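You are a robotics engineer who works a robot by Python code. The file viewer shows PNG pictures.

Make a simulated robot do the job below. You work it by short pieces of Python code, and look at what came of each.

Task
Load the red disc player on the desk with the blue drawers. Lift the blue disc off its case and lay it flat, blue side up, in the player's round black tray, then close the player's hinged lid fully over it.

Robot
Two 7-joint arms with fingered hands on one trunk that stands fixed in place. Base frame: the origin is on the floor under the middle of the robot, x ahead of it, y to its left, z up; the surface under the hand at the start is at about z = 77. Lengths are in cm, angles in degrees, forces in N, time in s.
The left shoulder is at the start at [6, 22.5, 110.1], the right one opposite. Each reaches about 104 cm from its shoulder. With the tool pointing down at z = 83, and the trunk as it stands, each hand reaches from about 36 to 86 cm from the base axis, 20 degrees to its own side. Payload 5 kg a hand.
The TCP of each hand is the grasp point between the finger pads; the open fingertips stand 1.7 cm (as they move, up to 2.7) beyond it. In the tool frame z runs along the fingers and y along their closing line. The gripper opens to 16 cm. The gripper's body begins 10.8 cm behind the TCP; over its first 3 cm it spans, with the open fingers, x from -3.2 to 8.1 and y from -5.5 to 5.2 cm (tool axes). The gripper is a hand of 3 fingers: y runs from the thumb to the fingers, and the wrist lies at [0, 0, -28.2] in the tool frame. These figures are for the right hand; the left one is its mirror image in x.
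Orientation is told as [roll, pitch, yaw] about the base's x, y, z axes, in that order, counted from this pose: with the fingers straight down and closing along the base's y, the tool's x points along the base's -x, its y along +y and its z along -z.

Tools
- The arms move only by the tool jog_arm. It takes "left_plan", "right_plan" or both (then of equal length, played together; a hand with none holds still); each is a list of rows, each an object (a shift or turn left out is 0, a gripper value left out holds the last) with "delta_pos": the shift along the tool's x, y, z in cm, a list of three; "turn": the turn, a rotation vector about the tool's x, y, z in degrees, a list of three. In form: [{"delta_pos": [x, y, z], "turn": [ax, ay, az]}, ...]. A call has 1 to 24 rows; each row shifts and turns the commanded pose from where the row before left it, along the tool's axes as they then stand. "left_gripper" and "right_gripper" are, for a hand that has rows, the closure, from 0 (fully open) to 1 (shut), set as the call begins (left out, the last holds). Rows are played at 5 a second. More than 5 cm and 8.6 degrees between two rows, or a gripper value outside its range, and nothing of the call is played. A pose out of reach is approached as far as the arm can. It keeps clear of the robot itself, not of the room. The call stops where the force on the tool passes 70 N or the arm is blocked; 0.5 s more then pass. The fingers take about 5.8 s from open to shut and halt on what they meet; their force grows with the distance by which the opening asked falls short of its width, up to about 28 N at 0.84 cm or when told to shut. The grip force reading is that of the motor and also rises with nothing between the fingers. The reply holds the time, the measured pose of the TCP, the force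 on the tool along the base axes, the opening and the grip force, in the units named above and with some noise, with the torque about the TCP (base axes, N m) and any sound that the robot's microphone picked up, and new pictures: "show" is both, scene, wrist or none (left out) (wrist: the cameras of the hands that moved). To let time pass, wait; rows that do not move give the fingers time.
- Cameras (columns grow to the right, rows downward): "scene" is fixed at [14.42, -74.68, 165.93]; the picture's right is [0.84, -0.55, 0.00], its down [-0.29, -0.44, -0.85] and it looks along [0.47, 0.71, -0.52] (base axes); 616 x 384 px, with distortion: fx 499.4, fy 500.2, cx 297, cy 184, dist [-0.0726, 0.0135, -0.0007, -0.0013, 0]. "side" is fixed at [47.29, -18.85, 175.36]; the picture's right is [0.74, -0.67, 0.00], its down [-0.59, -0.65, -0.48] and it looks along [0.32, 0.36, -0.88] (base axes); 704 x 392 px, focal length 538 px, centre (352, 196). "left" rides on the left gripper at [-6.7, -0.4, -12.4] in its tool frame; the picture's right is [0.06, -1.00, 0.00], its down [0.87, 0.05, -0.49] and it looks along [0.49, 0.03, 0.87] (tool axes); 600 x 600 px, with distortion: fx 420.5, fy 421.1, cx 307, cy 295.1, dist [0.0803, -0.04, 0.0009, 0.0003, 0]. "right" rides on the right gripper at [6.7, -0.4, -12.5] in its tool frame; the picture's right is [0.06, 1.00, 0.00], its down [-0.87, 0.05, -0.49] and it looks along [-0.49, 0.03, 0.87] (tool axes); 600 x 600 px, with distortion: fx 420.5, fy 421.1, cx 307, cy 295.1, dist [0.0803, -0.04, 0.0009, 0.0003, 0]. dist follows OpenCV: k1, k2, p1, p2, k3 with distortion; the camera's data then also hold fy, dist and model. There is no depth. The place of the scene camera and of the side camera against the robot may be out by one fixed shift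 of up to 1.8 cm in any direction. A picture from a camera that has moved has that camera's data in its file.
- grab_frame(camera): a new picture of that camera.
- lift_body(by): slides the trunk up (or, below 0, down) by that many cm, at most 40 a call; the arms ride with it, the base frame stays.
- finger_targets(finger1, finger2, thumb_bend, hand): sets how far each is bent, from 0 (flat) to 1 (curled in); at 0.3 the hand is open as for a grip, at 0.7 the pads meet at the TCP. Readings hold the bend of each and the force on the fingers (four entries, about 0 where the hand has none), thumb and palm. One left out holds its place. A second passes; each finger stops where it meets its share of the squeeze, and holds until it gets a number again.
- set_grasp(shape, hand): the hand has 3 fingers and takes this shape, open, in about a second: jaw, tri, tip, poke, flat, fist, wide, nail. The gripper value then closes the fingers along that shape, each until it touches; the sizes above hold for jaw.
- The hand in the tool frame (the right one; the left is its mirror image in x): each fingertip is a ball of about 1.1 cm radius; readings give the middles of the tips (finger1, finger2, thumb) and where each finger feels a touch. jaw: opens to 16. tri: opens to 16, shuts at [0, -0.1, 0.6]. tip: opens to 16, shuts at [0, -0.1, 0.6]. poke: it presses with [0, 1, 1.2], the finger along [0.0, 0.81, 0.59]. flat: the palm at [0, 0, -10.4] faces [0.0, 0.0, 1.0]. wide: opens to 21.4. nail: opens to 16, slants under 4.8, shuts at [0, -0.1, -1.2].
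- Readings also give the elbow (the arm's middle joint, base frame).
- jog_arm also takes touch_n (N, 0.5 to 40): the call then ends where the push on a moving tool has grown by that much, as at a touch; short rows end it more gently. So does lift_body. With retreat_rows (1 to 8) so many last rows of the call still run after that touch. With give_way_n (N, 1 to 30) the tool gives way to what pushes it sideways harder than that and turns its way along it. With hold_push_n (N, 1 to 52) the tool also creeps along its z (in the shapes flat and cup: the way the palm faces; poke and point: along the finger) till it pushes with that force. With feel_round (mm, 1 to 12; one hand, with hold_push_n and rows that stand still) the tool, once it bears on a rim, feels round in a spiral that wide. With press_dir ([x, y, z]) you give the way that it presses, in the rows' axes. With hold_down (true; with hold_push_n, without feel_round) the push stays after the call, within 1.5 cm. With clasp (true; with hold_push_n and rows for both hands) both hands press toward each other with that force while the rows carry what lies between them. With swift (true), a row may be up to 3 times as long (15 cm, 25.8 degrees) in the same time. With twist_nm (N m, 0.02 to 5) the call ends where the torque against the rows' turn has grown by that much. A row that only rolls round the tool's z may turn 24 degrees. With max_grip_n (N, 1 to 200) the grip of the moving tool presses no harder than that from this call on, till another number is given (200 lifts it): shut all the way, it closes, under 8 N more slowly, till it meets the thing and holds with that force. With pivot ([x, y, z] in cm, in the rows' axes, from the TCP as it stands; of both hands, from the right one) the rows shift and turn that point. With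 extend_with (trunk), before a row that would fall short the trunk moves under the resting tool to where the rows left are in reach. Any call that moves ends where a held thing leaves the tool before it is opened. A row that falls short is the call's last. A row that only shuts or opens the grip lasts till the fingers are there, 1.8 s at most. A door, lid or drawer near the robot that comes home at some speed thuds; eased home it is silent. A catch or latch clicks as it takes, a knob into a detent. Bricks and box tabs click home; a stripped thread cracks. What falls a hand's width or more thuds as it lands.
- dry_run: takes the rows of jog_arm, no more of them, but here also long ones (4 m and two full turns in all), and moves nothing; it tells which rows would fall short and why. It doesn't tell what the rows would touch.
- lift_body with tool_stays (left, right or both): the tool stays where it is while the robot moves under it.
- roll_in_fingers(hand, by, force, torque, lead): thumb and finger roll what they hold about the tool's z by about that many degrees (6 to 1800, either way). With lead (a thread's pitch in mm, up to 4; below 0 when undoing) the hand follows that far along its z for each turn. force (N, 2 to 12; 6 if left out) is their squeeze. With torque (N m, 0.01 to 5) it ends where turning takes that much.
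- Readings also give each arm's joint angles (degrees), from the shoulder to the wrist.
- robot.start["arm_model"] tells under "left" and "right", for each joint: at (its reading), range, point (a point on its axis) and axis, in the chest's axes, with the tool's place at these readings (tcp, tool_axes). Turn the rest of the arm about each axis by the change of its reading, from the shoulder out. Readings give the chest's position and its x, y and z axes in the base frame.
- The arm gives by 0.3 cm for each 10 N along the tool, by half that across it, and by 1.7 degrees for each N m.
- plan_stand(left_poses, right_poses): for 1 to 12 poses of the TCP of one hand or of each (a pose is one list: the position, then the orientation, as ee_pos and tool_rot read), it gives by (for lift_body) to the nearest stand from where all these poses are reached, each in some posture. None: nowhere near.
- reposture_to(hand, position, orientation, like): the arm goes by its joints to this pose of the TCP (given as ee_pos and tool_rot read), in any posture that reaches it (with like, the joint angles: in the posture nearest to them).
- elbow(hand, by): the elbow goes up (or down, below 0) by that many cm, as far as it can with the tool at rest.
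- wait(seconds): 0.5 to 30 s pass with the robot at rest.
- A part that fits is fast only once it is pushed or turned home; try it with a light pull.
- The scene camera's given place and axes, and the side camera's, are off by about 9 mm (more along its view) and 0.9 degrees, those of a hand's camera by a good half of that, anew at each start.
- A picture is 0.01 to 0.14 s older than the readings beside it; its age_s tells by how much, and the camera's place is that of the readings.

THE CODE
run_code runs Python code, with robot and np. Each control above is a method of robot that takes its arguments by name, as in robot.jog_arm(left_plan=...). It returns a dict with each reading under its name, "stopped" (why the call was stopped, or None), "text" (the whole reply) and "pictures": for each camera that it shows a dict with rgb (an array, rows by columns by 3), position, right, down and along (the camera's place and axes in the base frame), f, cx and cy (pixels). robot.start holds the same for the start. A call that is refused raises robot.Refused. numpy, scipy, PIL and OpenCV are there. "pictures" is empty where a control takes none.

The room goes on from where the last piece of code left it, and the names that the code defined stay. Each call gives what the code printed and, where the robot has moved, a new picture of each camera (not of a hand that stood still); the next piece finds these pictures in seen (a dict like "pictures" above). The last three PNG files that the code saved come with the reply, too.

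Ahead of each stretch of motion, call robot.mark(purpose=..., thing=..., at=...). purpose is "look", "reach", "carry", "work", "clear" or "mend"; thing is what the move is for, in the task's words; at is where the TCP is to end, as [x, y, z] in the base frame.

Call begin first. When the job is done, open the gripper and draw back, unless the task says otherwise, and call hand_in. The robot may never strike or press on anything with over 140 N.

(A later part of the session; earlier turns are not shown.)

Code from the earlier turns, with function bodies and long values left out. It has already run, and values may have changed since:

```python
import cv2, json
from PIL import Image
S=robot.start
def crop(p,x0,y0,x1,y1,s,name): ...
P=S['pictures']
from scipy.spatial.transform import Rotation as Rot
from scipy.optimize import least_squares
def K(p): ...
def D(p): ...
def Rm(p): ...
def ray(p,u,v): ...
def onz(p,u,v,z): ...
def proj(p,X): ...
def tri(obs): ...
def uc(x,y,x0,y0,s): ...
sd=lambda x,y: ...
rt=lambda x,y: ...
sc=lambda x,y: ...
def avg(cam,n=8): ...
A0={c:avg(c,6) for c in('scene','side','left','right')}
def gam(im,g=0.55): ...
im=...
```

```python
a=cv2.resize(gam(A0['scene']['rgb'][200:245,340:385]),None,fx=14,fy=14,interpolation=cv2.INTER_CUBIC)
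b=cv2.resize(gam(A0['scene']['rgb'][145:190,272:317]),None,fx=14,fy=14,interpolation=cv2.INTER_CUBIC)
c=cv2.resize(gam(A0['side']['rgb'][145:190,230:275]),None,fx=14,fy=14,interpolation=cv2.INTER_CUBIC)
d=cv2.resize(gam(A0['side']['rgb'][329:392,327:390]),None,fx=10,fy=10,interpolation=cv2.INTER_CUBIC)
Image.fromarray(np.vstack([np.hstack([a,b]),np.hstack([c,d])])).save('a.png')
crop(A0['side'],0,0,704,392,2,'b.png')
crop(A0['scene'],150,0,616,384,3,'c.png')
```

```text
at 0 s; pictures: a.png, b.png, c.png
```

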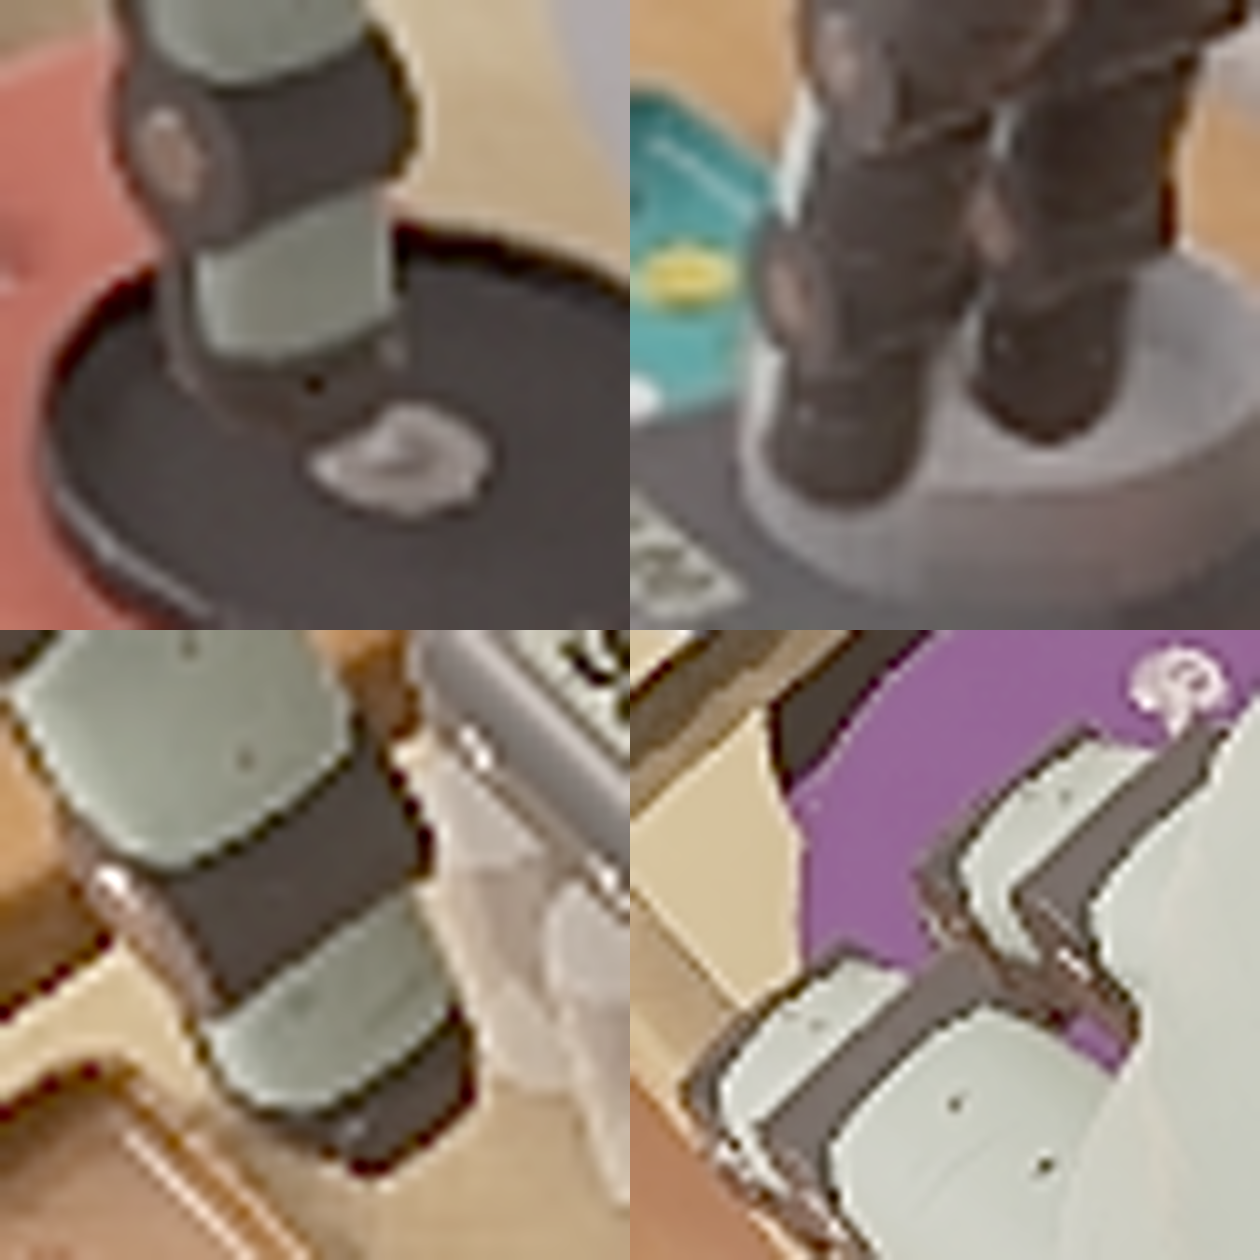

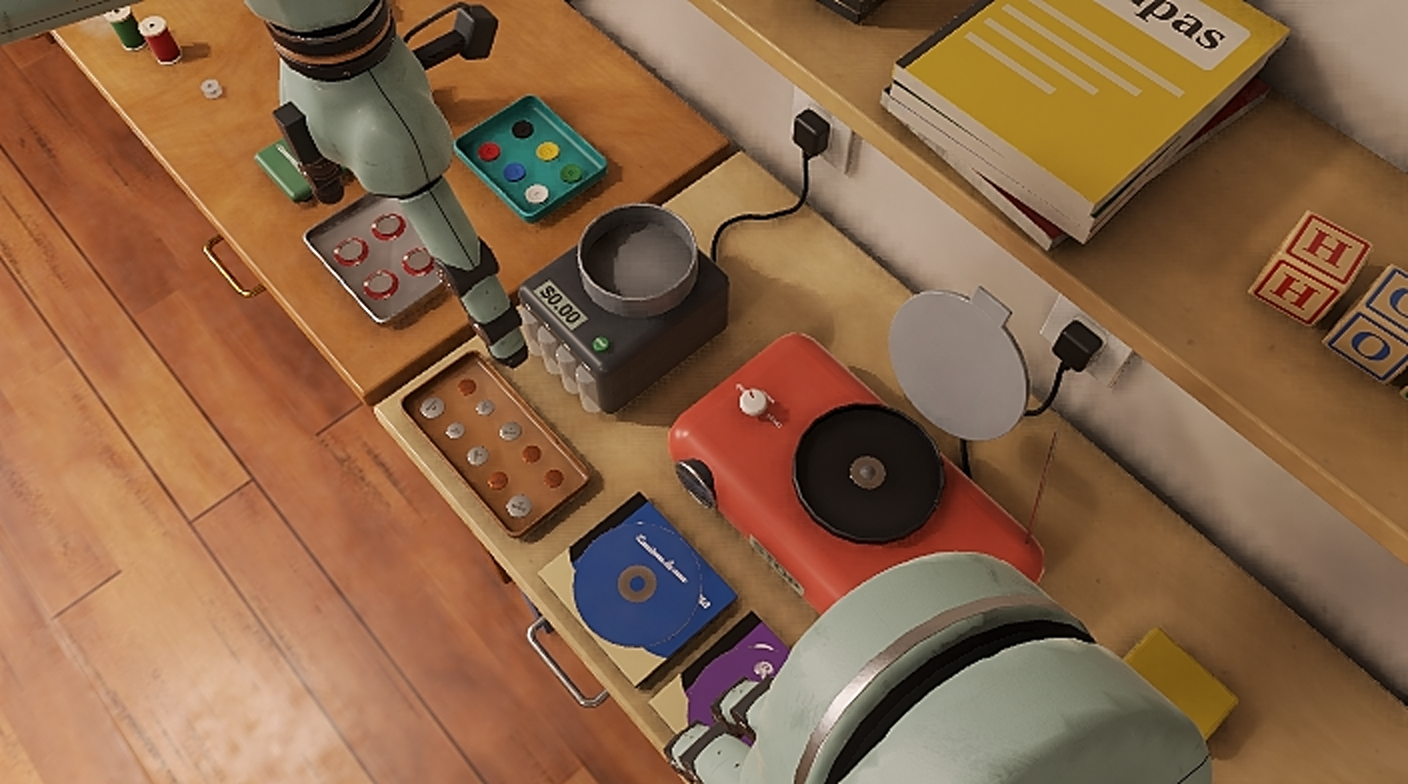

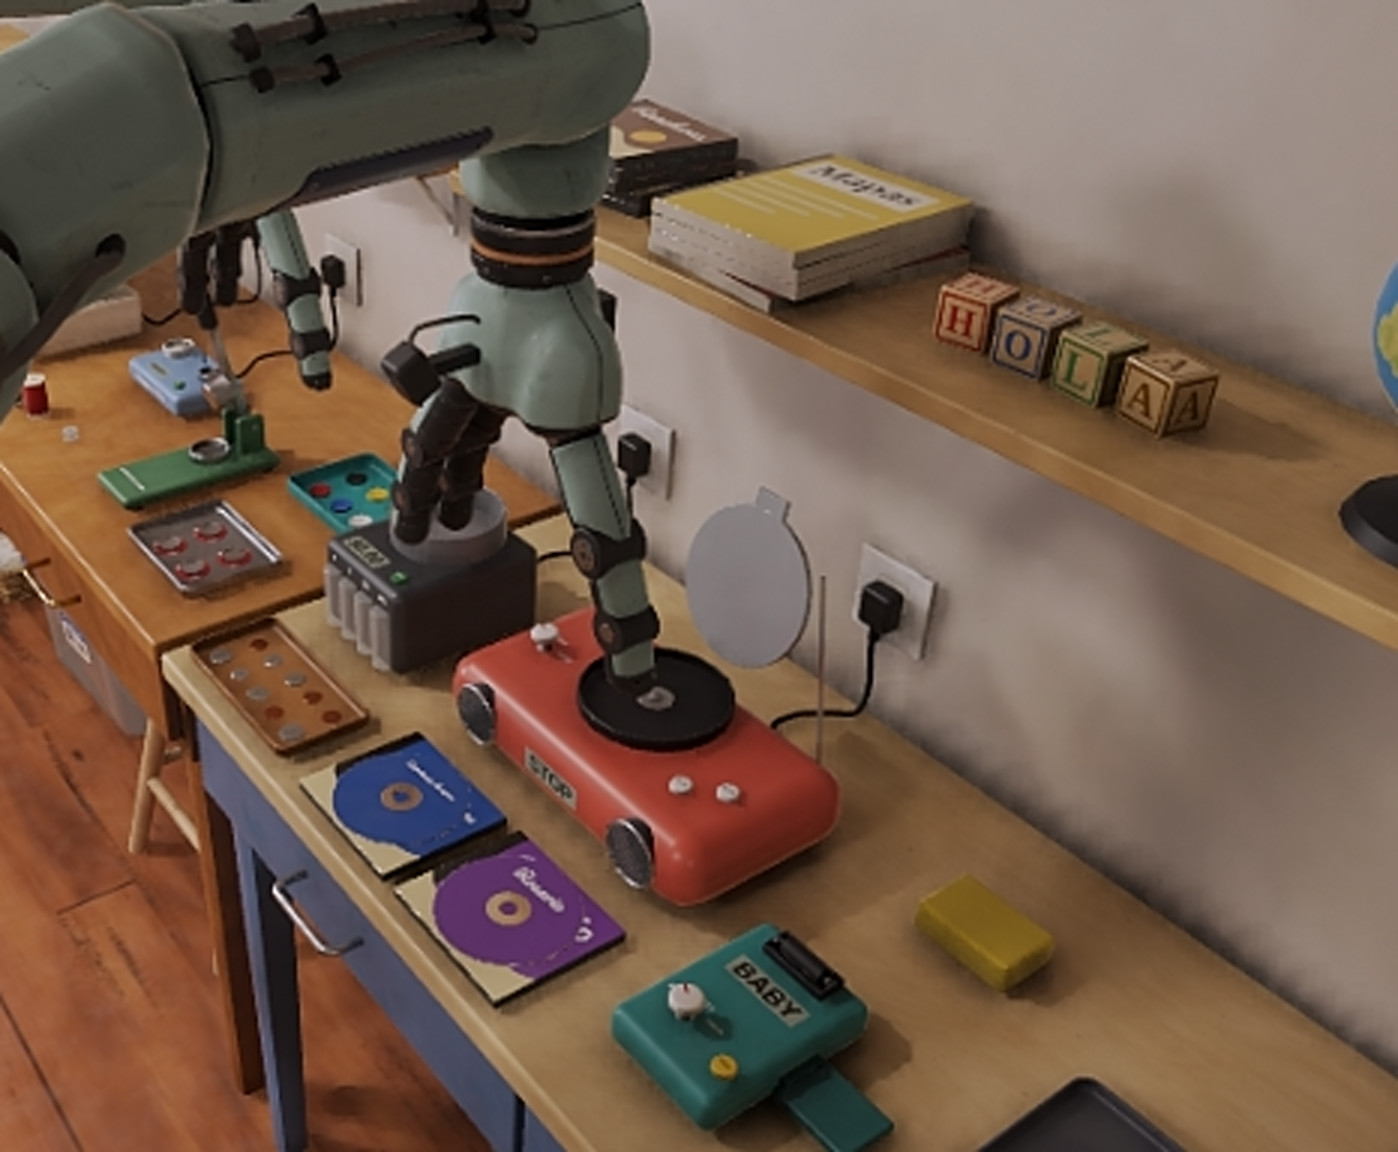

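```python
R0=np.diag([-1.,1,-1])
def Rtool(rpy): return Rot.from_euler('xyz',rpy,degrees=True).as_matrix()@R0
def rpy_of(R): return Rot.from_matrix(R@R0.T).as_euler('xyz',degrees=True)
views={'side':('side',A0['side']),'scene':('scene',A0['scene']),'L0':('left',A0['left']),'R0':('right',A0['right'])}
s2=lambda x,y:('side',uc(x,y,0,0,2)); c3=lambda x,y:('scene',uc(x,y,150,0,3))
s4=lambda x,y:('side',uc(x,y,250,120,4)); r3=lambda x,y:('R0',uc(x,y,300,130,3)); c5=lambda x,y:('scene',uc(x,y,230,140,5))
l5=lambda x,y:('L0',uc(x,y,350,0,5)); l1=lambda x,y:('L0',(x-.3,y-.3)); r1=lambda x,y:('R0',(x-.3,y-.3))
pts={
'c1':[s2(432,408),c3(220,657),l1(188,132)],'c2':[s2(466,386),c3(258,644),l1(183,93)],
'c3':[s2(518,506),c3(291,733),l1(315,124)],'c4':[s2(553,479),c3(331,717),l1(312,80)],'c5':[s2(510,431),c3(294,680),l1(248,85)],
'bred':[s2(489,151),c3(320,491)],'byel':[s2(547,151),c3(377,495)],'green':[s2(600,344),c3(398,577)],'bob':[s2(211,88),c3(70,433)],
'book1':[s2(1093,204),c3(796,252)],'book2':[s2(893,66),c3(651,200)],'book3':[s2(1290,31),c3(973,201)],'H':[s2(1296,292),c3(959,322)],
'pb1':[r3(231,617),c5(733,604)],'pb2':[r3(162,659),c5(812,616)],'yb':[r1(227,220),c3(724,1066)],
'blue':[s4(274,687),r3(669,260),c5(268,627),l5(463,402)],'purple':[r3(305,240),c5(447,813)],
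'hub':[s4(735,465),r3(423,728),c5(692,465)],
'tabL':[s4(960,93),r3(523,1235),c5(870,111)],'tabR':[s4(1022,146),r3(440,1230),c5(915,136)],
'caseNL':[s4(77,665),r3(885,122),c5(99,601),l5(120,736)],'caseNR':[s4(272,892),r3(545,103),c5(240,759),l5(749,685)],
'caseFR':[s4(474,712),r3(472,380),c5(443,665),l5(857,11)],'caseFL':[s4(278,503),c5(297,518),l5(135,79)],
'pNL':[s4(297,925),r3(501,101),c5(256,780),l5(833,677)],'pNR':[r3(162,82),c5(425,972)],'pFR':[r3(131,358),c5(640,857)],
}
def tipw(r,h,i): return np.array(r[h+'_ee_pos'])+Rtool(r[h+'_tool_rot'])@np.array(r[h+'_fingertips'][i])
known=[('scene',uc(845-630,440,272,145,14),tipw(S,'right',0),1.0),('scene',uc(1045-630,368,272,145,14),tipw(S,'right',1),1.0)]
cams=['side','scene','left','right']
def adj(p,e):
    q=dict(p); R=Rm(p); U,_,Vt=np.linalg.svd(R); R=U@Vt
    q['position']=np.array(p['position'])+R.T@e[:3]
    R2=Rot.from_rotvec(e[3:],degrees=True).as_matrix()@R
    q['right'],q['down'],q['along']=R2; return q
sig={'side':[.9,.9,1.2,.6,.6,.6],'scene':[.9,.9,1.2,.6,.6,.6],'left':[.3,.3,.4,.3,.3,.3],'right':[.3,.3,.4,.3,.3,.3]}
def extra0(X):
    r=[(X[k][2]-X['caseNL'][2])/.05 for k in('caseNR','caseFR','caseFL','pNL','pNR','pFR')]
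    r+=[(X['blue'][2]-X['purple'][2])/.05,(X['tabL'][2]-X['tabR'][2])/.05]
    r+=[(X[k][2]-X['c1'][2])/.08 for k in('c2','c3','c4','c5')]
    return r
def BA(extra=extra0,verbose=True):
    names=list(pts)
    X0=[tri([(views[v][1],*uv) for v,uv in pts[n]])[0] for n in names]
    x0=np.r_[np.zeros(24),np.ravel(X0)]
    byv={v:[(i,uv) for i,n in enumerate(names) for vv,uv in pts[n] if vv==v] for v in views}
    def f(x):
        E={c:x[6*i:6*i+6] for i,c in enumerate(cams)}; X=x[24:].reshape(-1,3); r=[]
        for v,(c,p) in views.items():
            q=adj(p,E[c])
            if byv[v]:
                r+=list(((proj(q,X[[i for i,_ in byv[v]]])-np.array([uv for _,uv in byv[v]]))/.5).ravel())
            for vv,uv,W,s in known:
                if vv==v: r+=list((proj(q,W)[0]-uv)/s)
        for c in cams: r+=list(E[c]/sig[c])
        r+=extra(dict(zip(names,X)))
        return np.array(r)
    s=least_squares(f,x0,loss='soft_l1',f_scale=2)
    E={c:s.x[6*i:6*i+6] for i,c in enumerate(cams)}; X=dict(zip(names,s.x[24:].reshape(-1,3)))
    if verbose:
        print('cost',s.cost,len(s.fun)); print(E)
        for n in names: print(n,X[n],[round(float(np.linalg.norm(proj(adj(views[v][1],E[views[v][0]]),X[n])[0]-uv)),1) for v,uv in pts[n]])
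    return E,X
E,X=BA()
V={v:adj(p,E[c]) for v,(c,p) in views.items()}
for h,v in(('left','L0'),('right','R0'),('left','side'),('right','side'),('left','scene'),('right','scene')):
    print(h,v,[proj(V[v],tipw(S,h,i))[0] for i in range(3)])
```

```text
cost 16.66109455853807 190
{'side': array([-0.2 , -0.39,  0.65, -0.21,  0.06,  0.24]), 'scene': array([-0.66,  1.65, -0.28,  0.37,  0.07, -0.11]), 'left': array([ 0.08, -0.24,  0.24, -0.13,  0.05, -0.1 ]), 'right': array([ 0.02, -0.07, -0.43, -0.32, -0.34,  0.15])}
c1 [61.66 39.62 76.55] [0.2, 0.3, 0.2]
c2 [65.71 39.32 76.58] [0.4, 0.2, 0.3]
c3 [61.68 24.8  76.57] [0.4, 0.2, 0.2]
c4 [66.11 24.88 76.54] [0.4, 0.1, 0.2]
c5 [66.06 32.01 76.55] [0.2, 0.3, 0.2]
bred [86.75 63.83 76.39] [0.0, 0.0]
byel [91.9  59.19 76.42] [0.0, 0.0]
green [76.17 28.58 86.78] [0.2, 0.2]
bob [67.15 94.84 76.51] [0.1, 0.1]
book1 [ 89.84  -4.1  126.87] [0.4, 0.9]
book2 [ 89.4   10.98 126.6 ] [0.2, 0.3]
book3 [109.69  -3.77 127.05] [0.0, 0.1]
H [ 95.68 -14.95 124.18] [0.3, 0.7]
pb1 [80.6  -7.58 84.75] [0.0, 0.1]
pb2 [ 83.14 -10.44  84.79] [0.0, 0.1]
yb [ 67.12 -28.43  80.14] [0.2, 0.4]
blue [65.14 10.77 77.35] [0.1, 0.1, 0.2, 0.1]
purple [65.15 -5.47 77.36] [0.1, 0.2]
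hub [86.65  2.66 84.28] [0.1, 0.2, 0.3]
tabL [ 98.39   4.25 101.3 ] [0.2, 0.1, 0.2]
tabR [ 98.33   0.87 101.31] [0.2, 0.0, 0.3]
caseNL [58.82 17.93 77.05] [0.4, 0.5, 0.2, 0.6]
caseNR [58.83  3.56 77.06] [0.4, 0.4, 0.5, 0.1]
caseFR [71.45  3.64 77.06] [0.3, 0.5, 0.4, 0.1]
caseFL [71.41 17.96 77.06] [0.1, 0.4, 0.1]
pNL [58.82  1.7  77.06] [0.3, 0.2, 0.4, 0.3]
pNR [ 58.85 -12.67  77.05] [0.1, 0.3]
pFR [ 71.39 -12.56  77.05] [0.1, 0.3]
left L0 [array([ 26.22, 259.5 ]), array([ 55.63, 332.93]), array([583.97, 267.79])]
right R0 [array([566.59, 253.98]), array([538.06, 326.75]), array([ 35.56, 263.24])]
left side [array([181.87,  85.49]), array([163.8 ,  96.01]), array([252.06, 173.53])]
right side [array([343.08, 377.84]), array([364.85, 357.19]), array([490.39, 524.1 ])]
left scene [array([224.54,  98.01]), array([214.05, 100.33]), array([254.63, 123.97])]
right scene [array([287.03, 176.  ]), array([300.89, 171.24]), array([357.73, 222.61])]
at 0 s; pictures: none, as the robot has not moved
```

```python
def line_y(o1,o2):
    # a line along y seen in two cameras: intersect in the x-z plane
    A=[];b=[]
    for v,uv in(o1,o2):
        o,d=ray(V[v],*uv); n=np.array([d[2],-d[0]]);A.append(n);b.append(n@o[[0,2]])
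    return np.linalg.solve(A,b)
print('shelf lower front edge',line_y(s2(1100,321),c3(1000,458)))
print('wall foot',onz(V['side'],*s2(1250,572)[1],76.1),onz(V['R0'],200,434,76.1))
print('desk edge',onz(V['L0'],*l5(400,785)[1],76.1))
def fitc(obs,x0,kind):
    def f(x):
        r=[]
        c=x[:3]; n=np.array([0,0,1.]) if kind=='flat' else np.array([np.sin(np.radians(x[4])),0,np.cos(np.radians(x[4]))])
        for v,uv in obs:
            o,d=ray(V[v],*uv); p=o+d*((c-o)@n)/(d@n); r.append(np.linalg.norm(p-c)-x[3])
        return r
    s=least_squares(f,x0); return s.x,np.abs(s.fun).max()
print('lid',fitc([s4(779,200),s4(865,101),s4(1055,290),s4(960,400),s4(840,335),c5(745,265),c5(850,412),c5(947,270),c5(830,138),r3(275,965),r3(395,866),r3(597,1070),r3(350,1135)],[96,2.6,93,7,105],'tilt'))
print('rim',fitc([s4(586,460),s4(730,327),s4(889,470),s4(745,601),c5(563,455),c5(825,462),c5(720,380),r3(279,735),r3(410,843),r3(577,715)],[86.6,2.6,85,7],'flat'))
def rows_to(p0,Ra,way):
    rows=[];p=np.array(p0,float);R=Ra
    for q,Rq in way:
        rows.append({'delta_pos':[float(a) for a in R.T@(np.array(q)-p)],'turn':[float(a) for a in Rot.from_matrix(R.T@Rq).as_rotvec(degrees=True)]}); p=np.array(q,float);R=Rq
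    return rows
def Rz(a): return Rot.from_euler('z',a,degrees=True).as_matrix()
def Ry(a): return Rot.from_euler('y',a,degrees=True).as_matrix()
def Rx(a): return Rot.from_euler('x',a,degrees=True).as_matrix()
for tilt in(12,15,18):
    way=[([65.1,10.8,86],Rtool([0,0,-90])),([65.1,10.8,79],Rtool([0,0,-90])),([68,10,92],Rtool([0,0,-80])),([86.4,2.6,87],Rz(-14)@Ry(-tilt)@R0)]
    print(tilt,robot.dry_run(left_plan=rows_to(S['left_ee_pos'],Rtool(S['left_tool_rot']),way))['text'])
```

```text
shelf lower front edge [ 89.28 119.64]
wall foot [109.96 -27.31  76.1 ] [110.39 -34.96  76.1 ]
desk edge [56.99 11.07 76.1 ]
lid (array([ 96.24,   2.69,  92.67,   7.26, 104.26]), np.float64(0.1125158814020999))
rim (array([86.54,  2.57, 85.09,  6.91]), np.float64(0.11355369418181471))
12 left hand would fall short: row 4 (row 4: the arm is stretched; short by 1.7 cm and 5.0 degrees; no clear posture reaches the last pose from here; it does with the tool turned by [-4.0, -15.0, 0.0] degrees about the base axes; with extend_with the robot looks for a place from which the rows are in reach)
left fingertips at the last pose, as now bent (base frame): [[90.2, 11.0, 86.7], [87.3, 11.7, 86.0], [84.3, -6.4, 86.4]]
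15 every row is in reach
left fingertips at the last pose, as now bent (base frame): [[90.2, 11.0, 86.8], [87.4, 11.7, 86.0], [84.3, -6.4, 86.4]]
18 every row is in reach
left fingertips at the last pose, as now bent (base frame): [[90.2, 11.0, 86.8], [87.4, 11.7, 85.9], [84.3, -6.4, 86.4]]
at 0 s; pictures: scene, side
```

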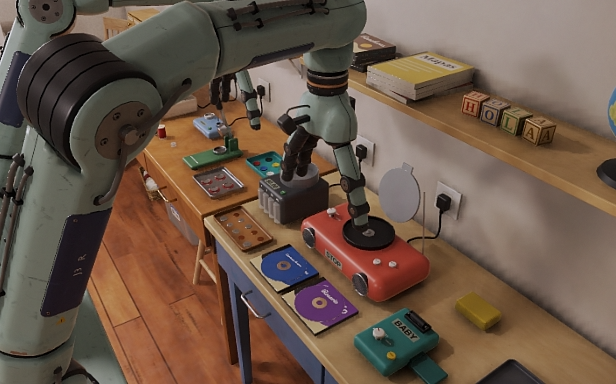

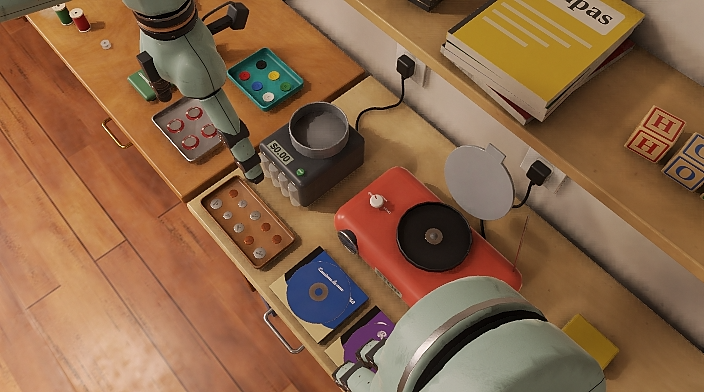

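```python
from scipy.spatial.transform import Slerp
last=S
def pose(r=None,h='left'):
    r=r or last; return np.array(r[h+'_ee_pos'],float),Rtool(r[h+'_tool_rot'])
def ease(n): 
    t=np.arange(1,n+1)/n; return .25*t+.75*(.5-.5*np.cos(np.pi*t))
def seg(p0,Ra,p1,Rb,n,via=None):
    sl=Slerp([0,1],Rot.from_matrix([Ra,Rb])); out=[]
    for s in ease(n):
        C=[np.array(c,float) for c in [p0]+(via or [])+[p1]]
        while len(C)>1: C=[(1-s)*a+s*b for a,b in zip(C,C[1:])]
        out.append((C[0],sl(min(s,1)).as_matrix()))
    return out
def rep(r):
    print('t',r['time'],'stop',r['stopped'])
    print({k[5:]:v for k,v in r.items() if k.startswith('left_')}, {k:v for k,v in r.items() if 'sound' in k or 'chest pos' in k})
def play(way,p0=None,**kw):
    global last
    p,R=p0 or pose()
    last=robot.jog_arm(left_plan=rows_to(p,R,way),**kw); rep(last); return last
tgt=[65.1,10.7,86.5]
robot.mark(purpose='reach',thing='blue disc',at=tgt)
p0=(np.array([61.77,25.7,117.1]),Rtool([0,0,0]))
r=play(seg(*p0,tgt,Rtool([0,0,-90]),16),p0=p0,left_gripper=0.15)
print(r['text'])
A1={c:avg(c,6) for c in('left','side','scene')}
crop(A1['left'],0,0,600,600,2,'a.png')
```

```text
t 3.8 stop None
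{'ee_pos': [65.09, 10.64, 86.36], 'tool_rot': [0.2, 0.0, -90.2], 'force': [0.5, -0.3, 0.3], 'torque': [-0.01, -0.04, -0.01], 'finger_gap': 13.44, 'grip_force': 0.1, 'shape': 'jaw', 'bend': [0.36, 0.36, 0.37], 'finger forces': [0.0, 0.1, 0.0, 0.0, 0.1, 0.0], 'fingertips': [[-1.48, 7.89, 0.59], [1.5, 7.88, 0.54], [-0.06, -8.02, 0.47]], 'joint angles': [-4.4, 50.3, 12.0, 86.6, -53.6, 63.6, 19.5], 'elbow': [39.07, 27.1, 132.55]} {'chest position': [0.07, -0.04, 110.16]}
time: 3.8
left_ee_pos: [65.09, 10.64, 86.36]
left_tool_rot: [0.2, 0.0, -90.2]
left_force: [0.5, -0.3, 0.3]
left_torque: [-0.01, -0.04, -0.01]
left_finger_gap: 13.44
left_grip_force: 0.1
left_shape: jaw
left_bend: [0.36, 0.36, 0.37]
left_finger forces: [0.0, 0.1, 0.0, 0.0, 0.1, 0.0]
left_fingertips: [[-1.48, 7.89, 0.59], [1.5, 7.88, 0.54], [-0.06, -8.02, 0.47]]
left_joint angles: [-4.4, 50.3, 12.0, 86.6, -53.6, 63.6, 19.5]
left_elbow: [39.07, 27.1, 132.55]
right_ee_pos: [55.22, -19.11, 119.54]
right_tool_rot: [0.0, 0.1, 0.0]
right_force: [0.4, 0.0, -0.2]
right_torque: [0.0, 0.02, 0.02]
right_finger_gap: 15.99
right_grip_force: 0.1
right_shape: jaw
right_bend: [0.3, 0.3, 0.3]
right_finger forces: [0.0, 0.0, 0.0, 0.1, 0.0, 0.0]
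right_fingertips: [[1.5, 8.96, 0.68], [-1.5, 9.0, 0.68], [0.05, -9.17, 0.48]]
right_joint angles: [-24.4, 18.4, -8.3, 82.4, -48.9, 103.1, -103.7]
right_elbow: [21.31, -29.27, 147.03]
left joints allow a turn about the tool's z of: [200.0, -260.0]
trunk travel left (down, up): [-48.9, 10.1]
chest position: [0.07, -0.04, 110.16]
chest axes: [[1.0, 0.0, -0.0001], [0.0, 1.0, 0.0], [0.0001, 0.0, 1.0]]
at 4 s; pictures: scene, left, side, a.png
```

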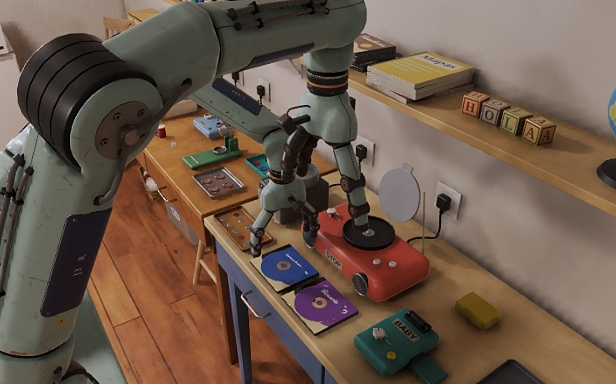

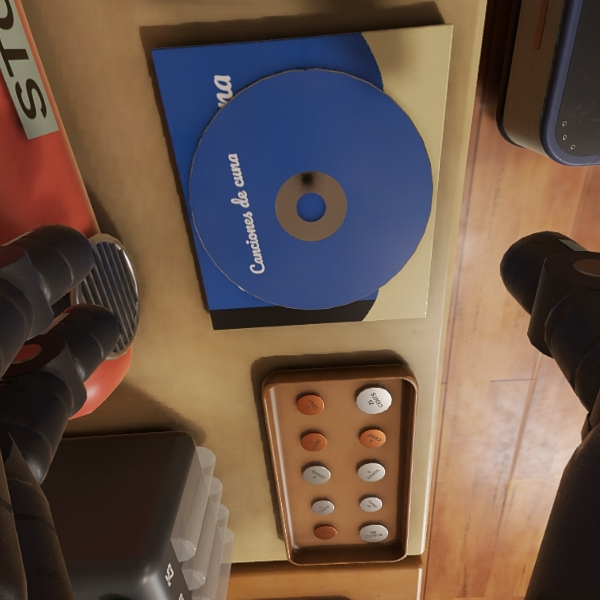

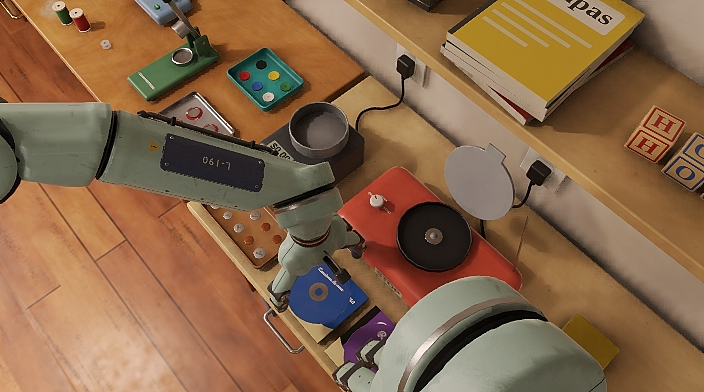

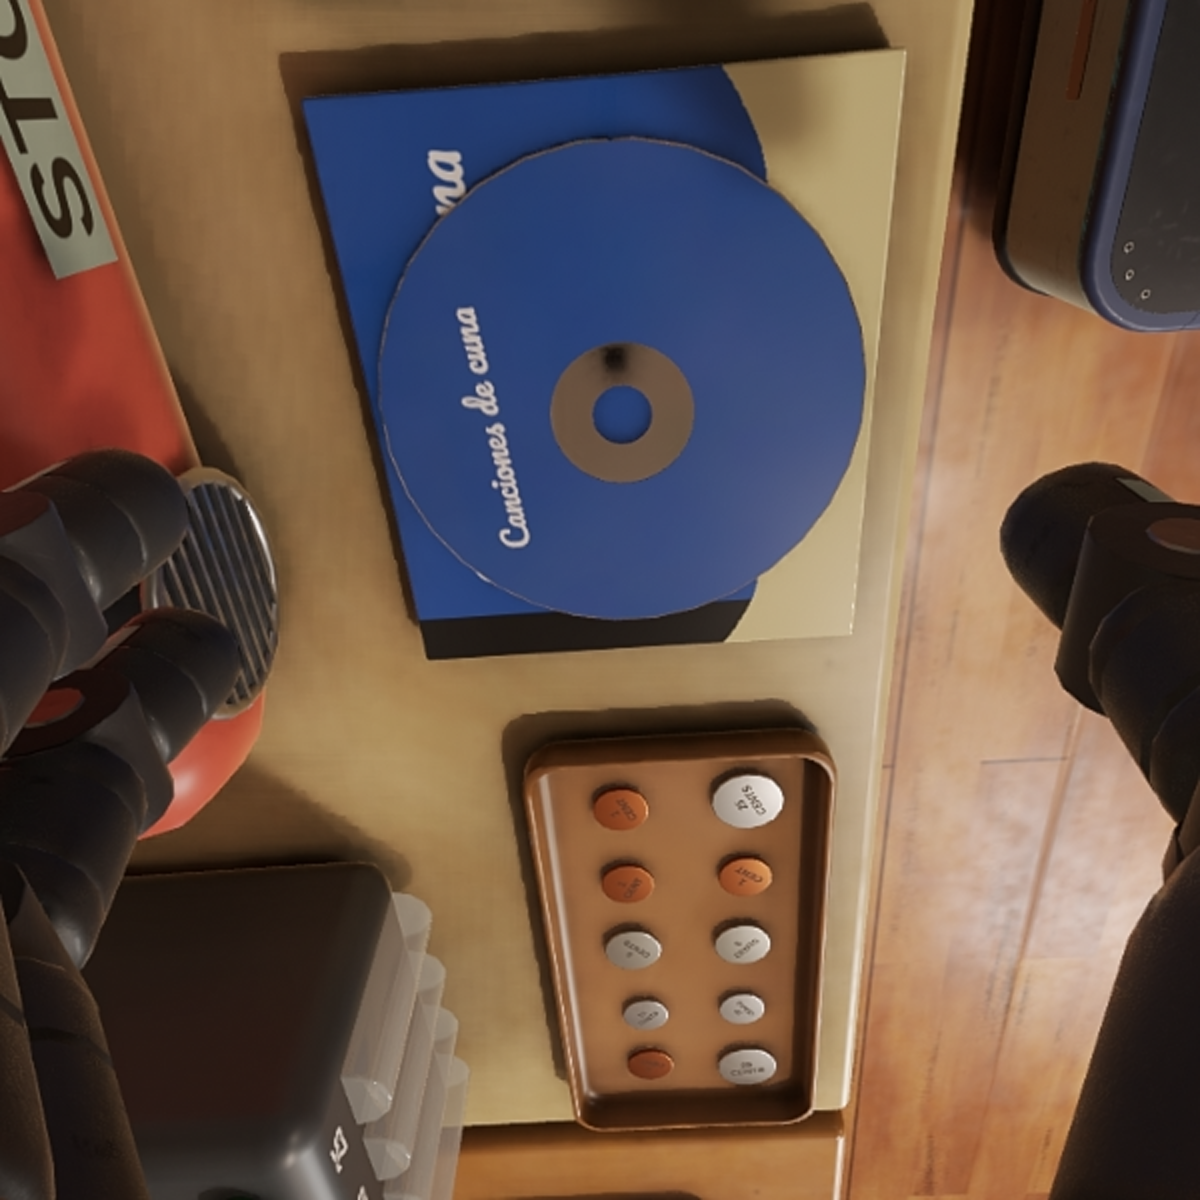

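```python
views['L1']=('left',A1['left'])
m=lambda x,y:('L1',uc(x,y,0,0,2))
add={'caseFR':m(303.5,99),'caseNR':m(906,49),'caseNL':m(852,634),'caseFL':m(428,659),'blue':m(622.5,415),'c3':m(748,800),'c4':m(621,808),'c5':m(633,949),'c2':m(650,1063),'c1':m(747,1066)}
for k,v in add.items(): pts[k].append(v)
E,X=BA()
V={v:adj(p,E[c]) for v,(c,p) in views.items()}
def ortho(p,x0,x1,y0,y1,z,s):
    xs=np.arange(x1,x0,-1/s);ys=np.arange(y1,y0,-1/s)
    G=np.array([[x,y,z] for x in xs for y in ys]); uv=proj(p,G).reshape(len(xs),len(ys),2).astype(np.float32)
    return cv2.remap(p['rgb'],uv[...,0],uv[...,1],cv2.INTER_CUBIC)
im=A1['left']['rgb']
t=[cv2.resize(gam(im[y:y+60,x:x+60],.7),None,fx=10,fy=10,interpolation=cv2.INTER_CUBIC) for x,y in((280,40),(280,178),(165,170),(400,160))]
Image.fromarray(np.vstack([np.hstack(t[:2]),np.hstack(t[2:])])).save('a.png')
crop(gam(A1['scene']['rgb']),235,190,335,300,11,'b.png')
t=[cv2.resize(gam(im[y:y+150,x:x+130],.5),None,fx=5,fy=5,interpolation=cv2.INTER_CUBIC) for x,y in((0,210),(470,210))]
Image.fromarray(np.hstack(t)).save('c.png')
```

```text
cost 24.50662805664598 210
{'side': array([-0.19, -0.38,  1.38, -0.07,  0.25,  0.2 ]), 'scene': array([-0.47,  1.51,  1.  ,  0.42,  0.28, -0.26]), 'left': array([-0.  , -0.21,  0.56,  0.18, -0.36, -0.26]), 'right': array([ 0.17, -0.08, -0.29, -0.51, -0.52,  0.17])}
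c1 [61.28 39.11 77.16] [0.1, 0.2, 0.1, 0.1]
c2 [65.28 38.8  77.11] [0.6, 0.5, 0.4, 0.4]
c3 [61.32 24.52 77.17] [0.4, 0.2, 0.2, 0.1]
c4 [65.63 24.6  77.15] [0.3, 0.0, 0.6, 0.3]
c5 [65.61 31.62 77.19] [0.1, 0.3, 0.4, 0.2]
bred [85.95 62.96 77.02] [0.0, 0.1]
byel [91.03 58.39 77.03] [0.0, 0.0]
green [75.63 28.25 87.22] [0.1, 0.2]
bob [66.59 93.46 77.27] [0.0, 0.0]
book1 [ 89.37  -3.97 126.62] [0.4, 0.9]
book2 [ 88.91  10.92 126.37] [0.1, 0.2]
book3 [108.97  -3.62 126.73] [0.0, 0.0]
H [ 95.14 -14.68 123.94] [0.3, 0.8]
pb1 [80.04 -7.42 85.15] [0.0, 0.1]
pb2 [ 82.55 -10.24  85.18] [0.0, 0.1]
yb [ 66.73 -28.01  80.65] [0.2, 0.4]
blue [64.72 10.68 77.92] [0.1, 0.0, 0.2, 0.2, 0.1]
purple [64.76 -5.35 77.93] [0.1, 0.2]
hub [85.99  2.69 84.69] [0.1, 0.3, 0.3]
tabL [ 97.63   4.25 101.45] [0.2, 0.1, 0.2]
tabR [ 97.57   0.91 101.46] [0.2, 0.1, 0.2]
caseNL [58.47 17.75 77.67] [0.6, 0.5, 0.3, 0.4, 0.3]
caseNR [58.5   3.58 77.68] [0.5, 0.3, 0.6, 0.2, 0.2]
caseFR [70.96  3.63 77.67] [0.4, 0.4, 0.5, 0.3, 0.2]
caseFL [70.91 17.79 77.68] [0.2, 0.3, 0.4, 0.2]
pNL [58.49  1.71 77.68] [0.2, 0.2, 0.3, 0.2]
pNR [ 58.54 -12.47  77.67] [0.1, 0.3]
pFR [ 70.89 -12.36  77.67] [0.2, 0.4]
at 4 s; pictures: a.png, b.png, c.png
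```

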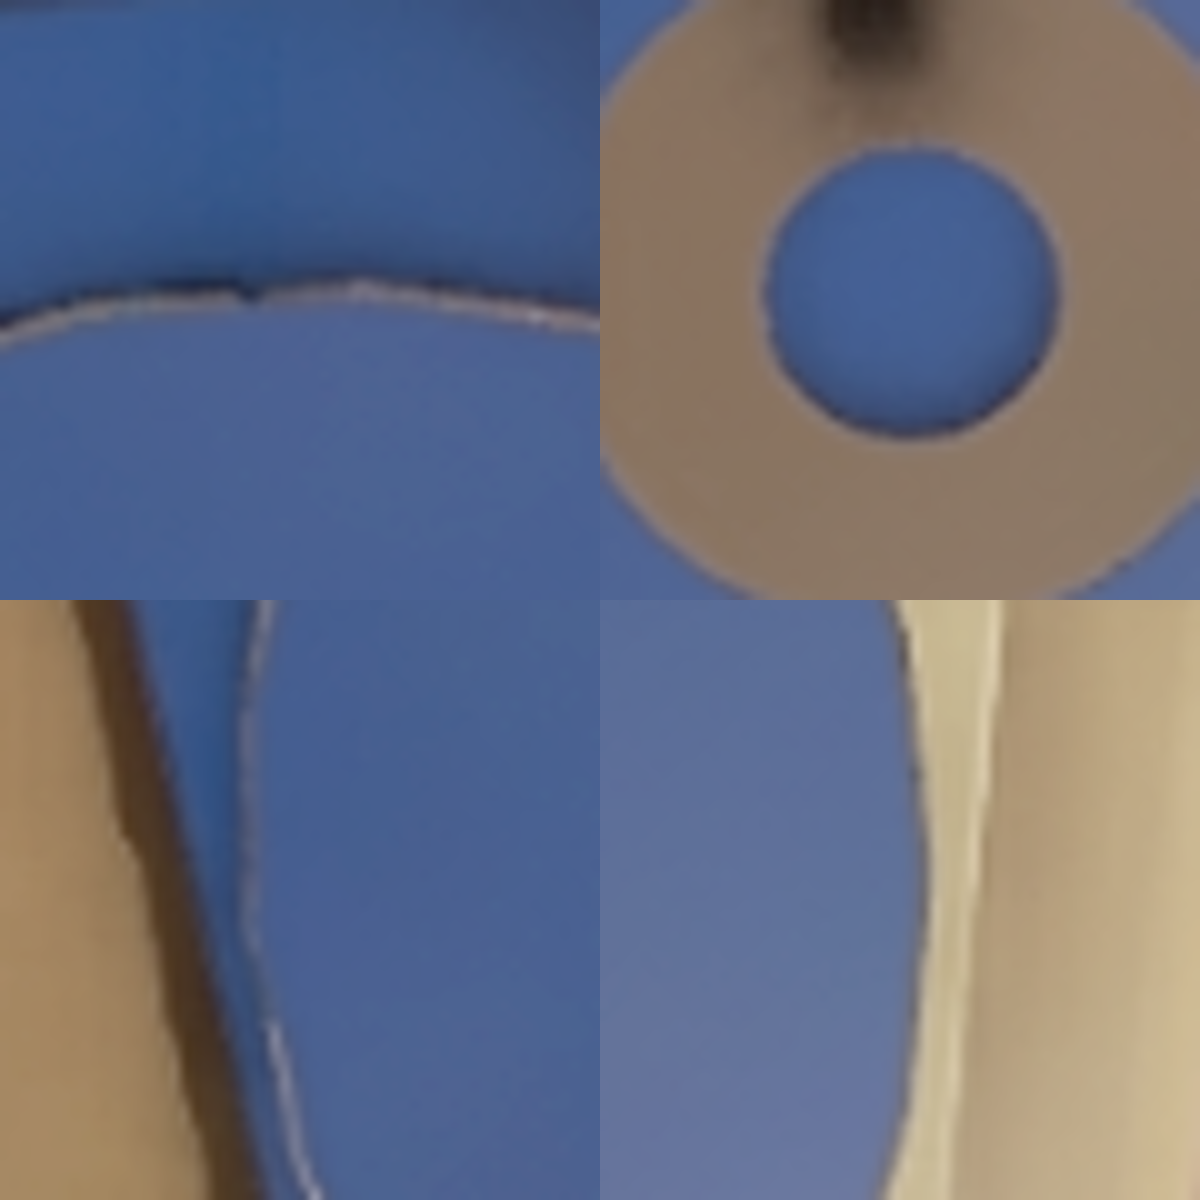

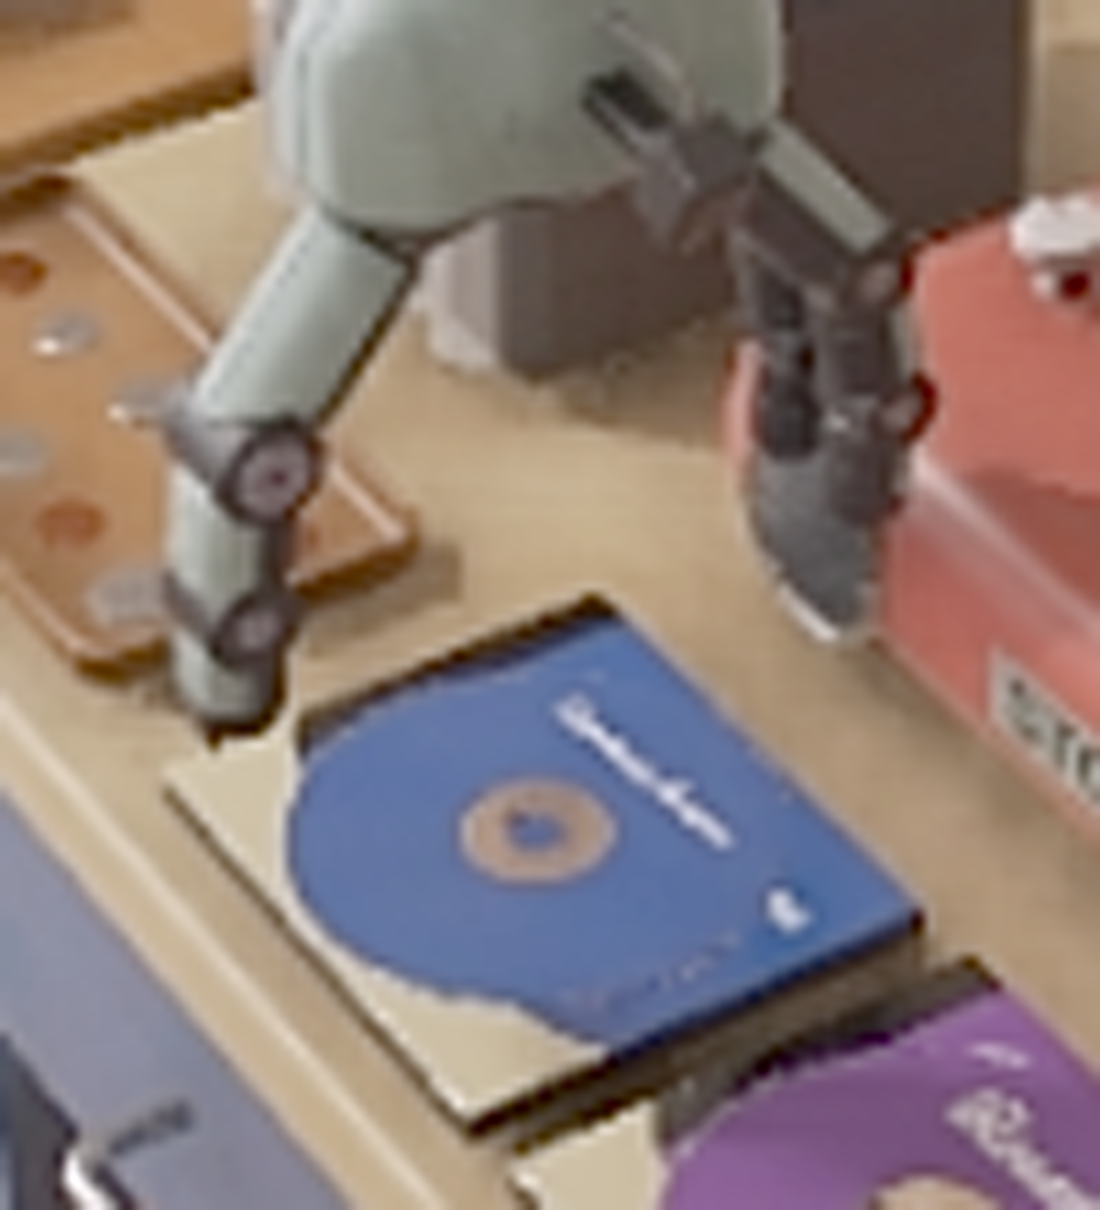

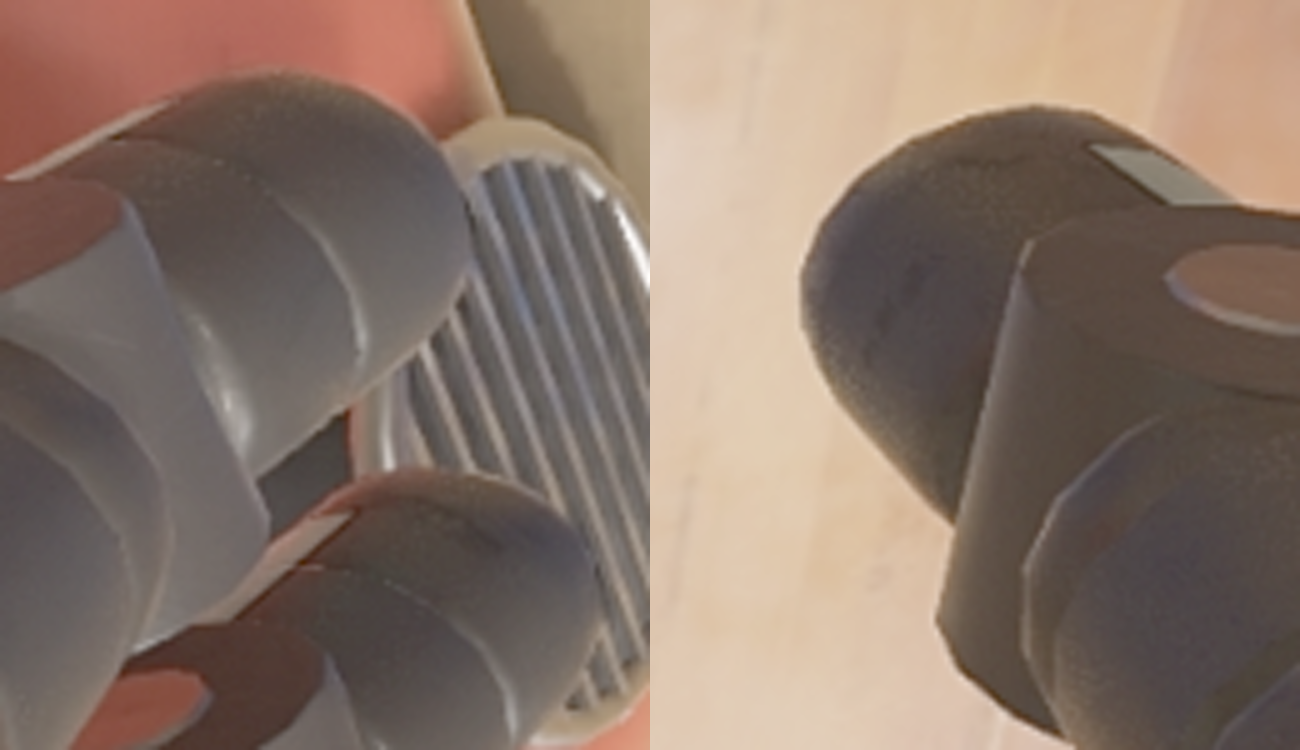

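```python
rA1=last
p1,R1=pose(rA1)
# nominal mount of left camera in tool frame
for pp,rr in((A0['left'],S),(A1['left'],rA1)):
    p,R=pose(rr); print(R.T@(pp['position']-p),np.round(Rm(pp)@R,4).tolist())
g=robot.grab_frame(camera='left'); print([k for k in g]); print(g['text'][:600])
f1=[(270,71),(330,79),(400,112),(445,160),(471,240),(458,298)];f2=[(420,470),(490,480),(560,515),(592,565),(595,620)]
th=[(1030,105),(950,124),(870,172),(820,228),(801,290),(815,345)]
for nm,q in(('nominal',A1['left']),('adj',V['L1'])):
  for i,(L,x0,off) in enumerate(((f1,0,0),(f2,0,0),(th,470,650))):
    c=tipw(rA1,'left',i); ds=[]
    for x,y in L:
        o,d=ray(q,*uc(x-off,y,x0,210,5)); ds.append(np.linalg.norm(np.cross(c-o,d)))
    print(nm,i,np.array(ds))
for nm,(x,y) in dict(top=uc(400,288,280,40,10),far=uc(243,850-600,165,170,10),near=uc(930-600,880-600,400,160,10),bot=uc(620,620,0,0,2)).items():
    w=onz(V['L1'],x,y,77.92);print(nm,w,np.linalg.norm(w-X['blue']))
print(onz(V['L1'],*uc(232,960-600,165,170,10),77.68),onz(V['L1'],*uc(980-600,880-600,400,160,10),77.68))
```

```text
[ -6.68  -0.46 -12.63] [[0.0607, -0.9981, 0.0021], [0.8695, 0.0518, -0.4912], [0.4902, 0.0318, 0.871]]
[ -6.67  -0.45 -12.69] [[0.0611, -0.9981, -0.0003], [0.8695, 0.0535, -0.491], [0.4901, 0.0297, 0.8712]]
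['stopped', 'text', 'taken', 'pictures']
taken
nominal 0 [0.87 0.76 0.67 0.67 0.81 0.96]
nominal 1 [0.83 0.67 0.67 0.76 0.87]
nominal 2 [1.05 1.03 1.09 1.21 1.3  1.32]
adj 0 [0.91 0.95 1.01 1.06 1.13 1.16]
adj 1 [0.95 0.97 1.07 1.11 1.11]
adj 2 [1.11 1.15 1.24 1.35 1.42 1.4 ]
top [64.    4.72 77.92] 6.008724680192601
far [70.66  9.67 77.92] 6.021513923281007
near [58.76 10.13 77.92] 5.985334443665575
bot [65.16 16.69 77.92] 6.0167935924387335
[70.9  10.28 77.68] [58.45 10.22 77.68]
at 4 s; pictures: none, as the robot has not moved
```

```python
balls=[]
for i,(L,x0,off) in enumerate(((f1,0,0),(f2,0,0),(th,470,650))):
    for x,y in L: balls.append(('L1',uc(x-off,y,x0,210,5),tipw(rA1,'left',i),int(i==2)))
pts['knob']=[s4(505,322),c5(507,353)]
pts['antT']=[s4(1113,383),c5(971,260)]
pts['antB']=[s4(1055,605),c5(964,570)]
def BA(extra=extra0,verbose=True,show=None):
    names=list(pts)
    X0=[tri([(views[v][1],*uv) for v,uv in pts[n]])[0] for n in names]
    x0=np.r_[np.zeros(24),1.08,1.25,np.ravel(X0)]
    byv={v:[(i,uv) for i,n in enumerate(names) for vv,uv in pts[n] if vv==v] for v in views}
    def f(x):
        E={c:x[6*i:6*i+6] for i,c in enumerate(cams)}; X=x[26:].reshape(-1,3); r=[(x[24]-1.08)/.05,(x[25]-1.22)/.05]
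        for v,(c,p) in views.items():
            q=adj(p,E[c])
            if byv[v]:
                r+=list(((proj(q,X[[i for i,_ in byv[v]]])-np.array([uv for _,uv in byv[v]]))/.5).ravel())
            for vv,uv,W,s in known:
                if vv==v: r+=list((proj(q,W)[0]-uv)/s)
            for vv,uv,W,k in balls:
                if vv==v:
                    o,d=ray(q,*uv); r.append((np.linalg.norm(np.cross(W-o,d))-x[24+k])/.1)
        for c in cams: r+=list(E[c]/sig[c])
        r+=extra(dict(zip(names,X)))
        return np.array(r)
    s=least_squares(f,x0,loss='soft_l1',f_scale=2)
    E={c:s.x[6*i:6*i+6] for i,c in enumerate(cams)}; X=dict(zip(names,s.x[26:].reshape(-1,3)))
    if verbose:
        print('cost',s.cost,len(s.fun),'radii',s.x[24:26]); print(E)
        for n in (show or names): print(n,X[n],[round(float(np.linalg.norm(proj(adj(views[v][1],E[views[v][0]]),X[n])[0]-uv)),1) for v,uv in pts[n]])
    return E,X
E,X=BA(show=['blue','caseNL','caseNR','caseFR','caseFL','hub','tabL','tabR','knob','antT','antB','pb1'])
V={v:adj(p,E[c]) for v,(c,p) in views.items()}
zc=X['caseNL'][2]
print('coin tray rim',tri([(V['L1'],*m(670,735)[1]),(V['side'],*s2(556,512)[1])]),onz(V['L1'],*m(670,735)[1],zc+.2),onz(V['L1'],*m(527,790)[1],zc+.2))
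print('speaker',tri([(V['side'],*s4(392,488)[1]),(V['scene'],*c5(393,490)[1]),(V['R0'],*r3(688,491)[1]),(V['L1'],*m(218,590)[1])]))
print('display corner',tri([(V['side'],*s4(502,590)[1]),(V['scene'],*c5(477,545)[1]),(V['R0'],*r3(538,500)[1]),(V['L1'],*m(57,279)[1])]))
print('case bottom',tri([(V['scene'],*uc(472,1140,235,190,11)),(V['R0'],*r3(530,106)[1])]))
for z in (zc-.8,zc-1,zc-1.2): print(z,(proj(V['scene'],[*X['caseNR'][:2],z])[0]-[235,190]+.5)*11,(proj(V['L0'],[*X['pNL'][:2],z])[0]-[350,0]+.5)*5)
```

```text
cost 27.501315127651985 241 radii [1.08 1.23]
{'side': array([-0.15, -0.32,  1.2 , -0.06,  0.23,  0.05]), 'scene': array([-0.59,  1.6 ,  0.82,  0.36,  0.2 , -0.4 ]), 'left': array([ 0.04, -0.35,  0.41,  0.41, -0.36, -0.42]), 'right': array([ 0.09, -0.1 , -0.42, -0.57, -0.47,  0.04])}
blue [64.67 10.58 78.01] [0.0, 0.0, 0.3, 0.2, 0.1]
caseNL [58.42 17.67 77.77] [0.6, 0.6, 0.4, 0.3, 0.4]
caseNR [58.43  3.49 77.78] [0.5, 0.4, 0.6, 0.3, 0.1]
caseFR [70.88  3.51 77.76] [0.3, 0.4, 0.5, 0.4, 0.2]
caseFL [70.88 17.68 77.78] [0.2, 0.3, 0.4, 0.2]
hub [85.94  2.54 84.75] [0.1, 0.2, 0.3]
tabL [ 97.62   4.08 101.49] [0.1, 0.0, 0.2]
tabR [ 97.55   0.74 101.5 ] [0.2, 0.1, 0.2]
knob [82.62 14.42 86.22] [0.0, 0.1]
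antT [ 92.23  -8.46 100.93] [0.1, 0.2]
antB [ 91.54 -11.6   84.68] [0.0, 0.0]
pb1 [79.95 -7.56 85.22] [0.0, 0.1]
coin tray rim (array([63.73, 21.69, 76.97]), array([0.08, 0.08])) [63.84 20.92 77.97] [68.54 22.83 77.97]
speaker (array([74.55, 13.39, 80.88]), array([0.11, 0.12, 0.07, 0.11]))
display corner (array([74.67,  6.01, 82.13]), array([0.11, 0.04, 0.09, 0.07]))
case bottom (array([58.48,  3.1 , 77.45]), array([0.14, 0.14]))
76.97316972361773 [ 468.78 1147.15] [817.44 672.49]
76.77316972361773 [ 469.04 1153.69] [813.73 671.04]
76.57316972361772 [ 469.31 1160.21] [810.04 669.6 ]
at 4 s; pictures: none, as the robot has not moved
```

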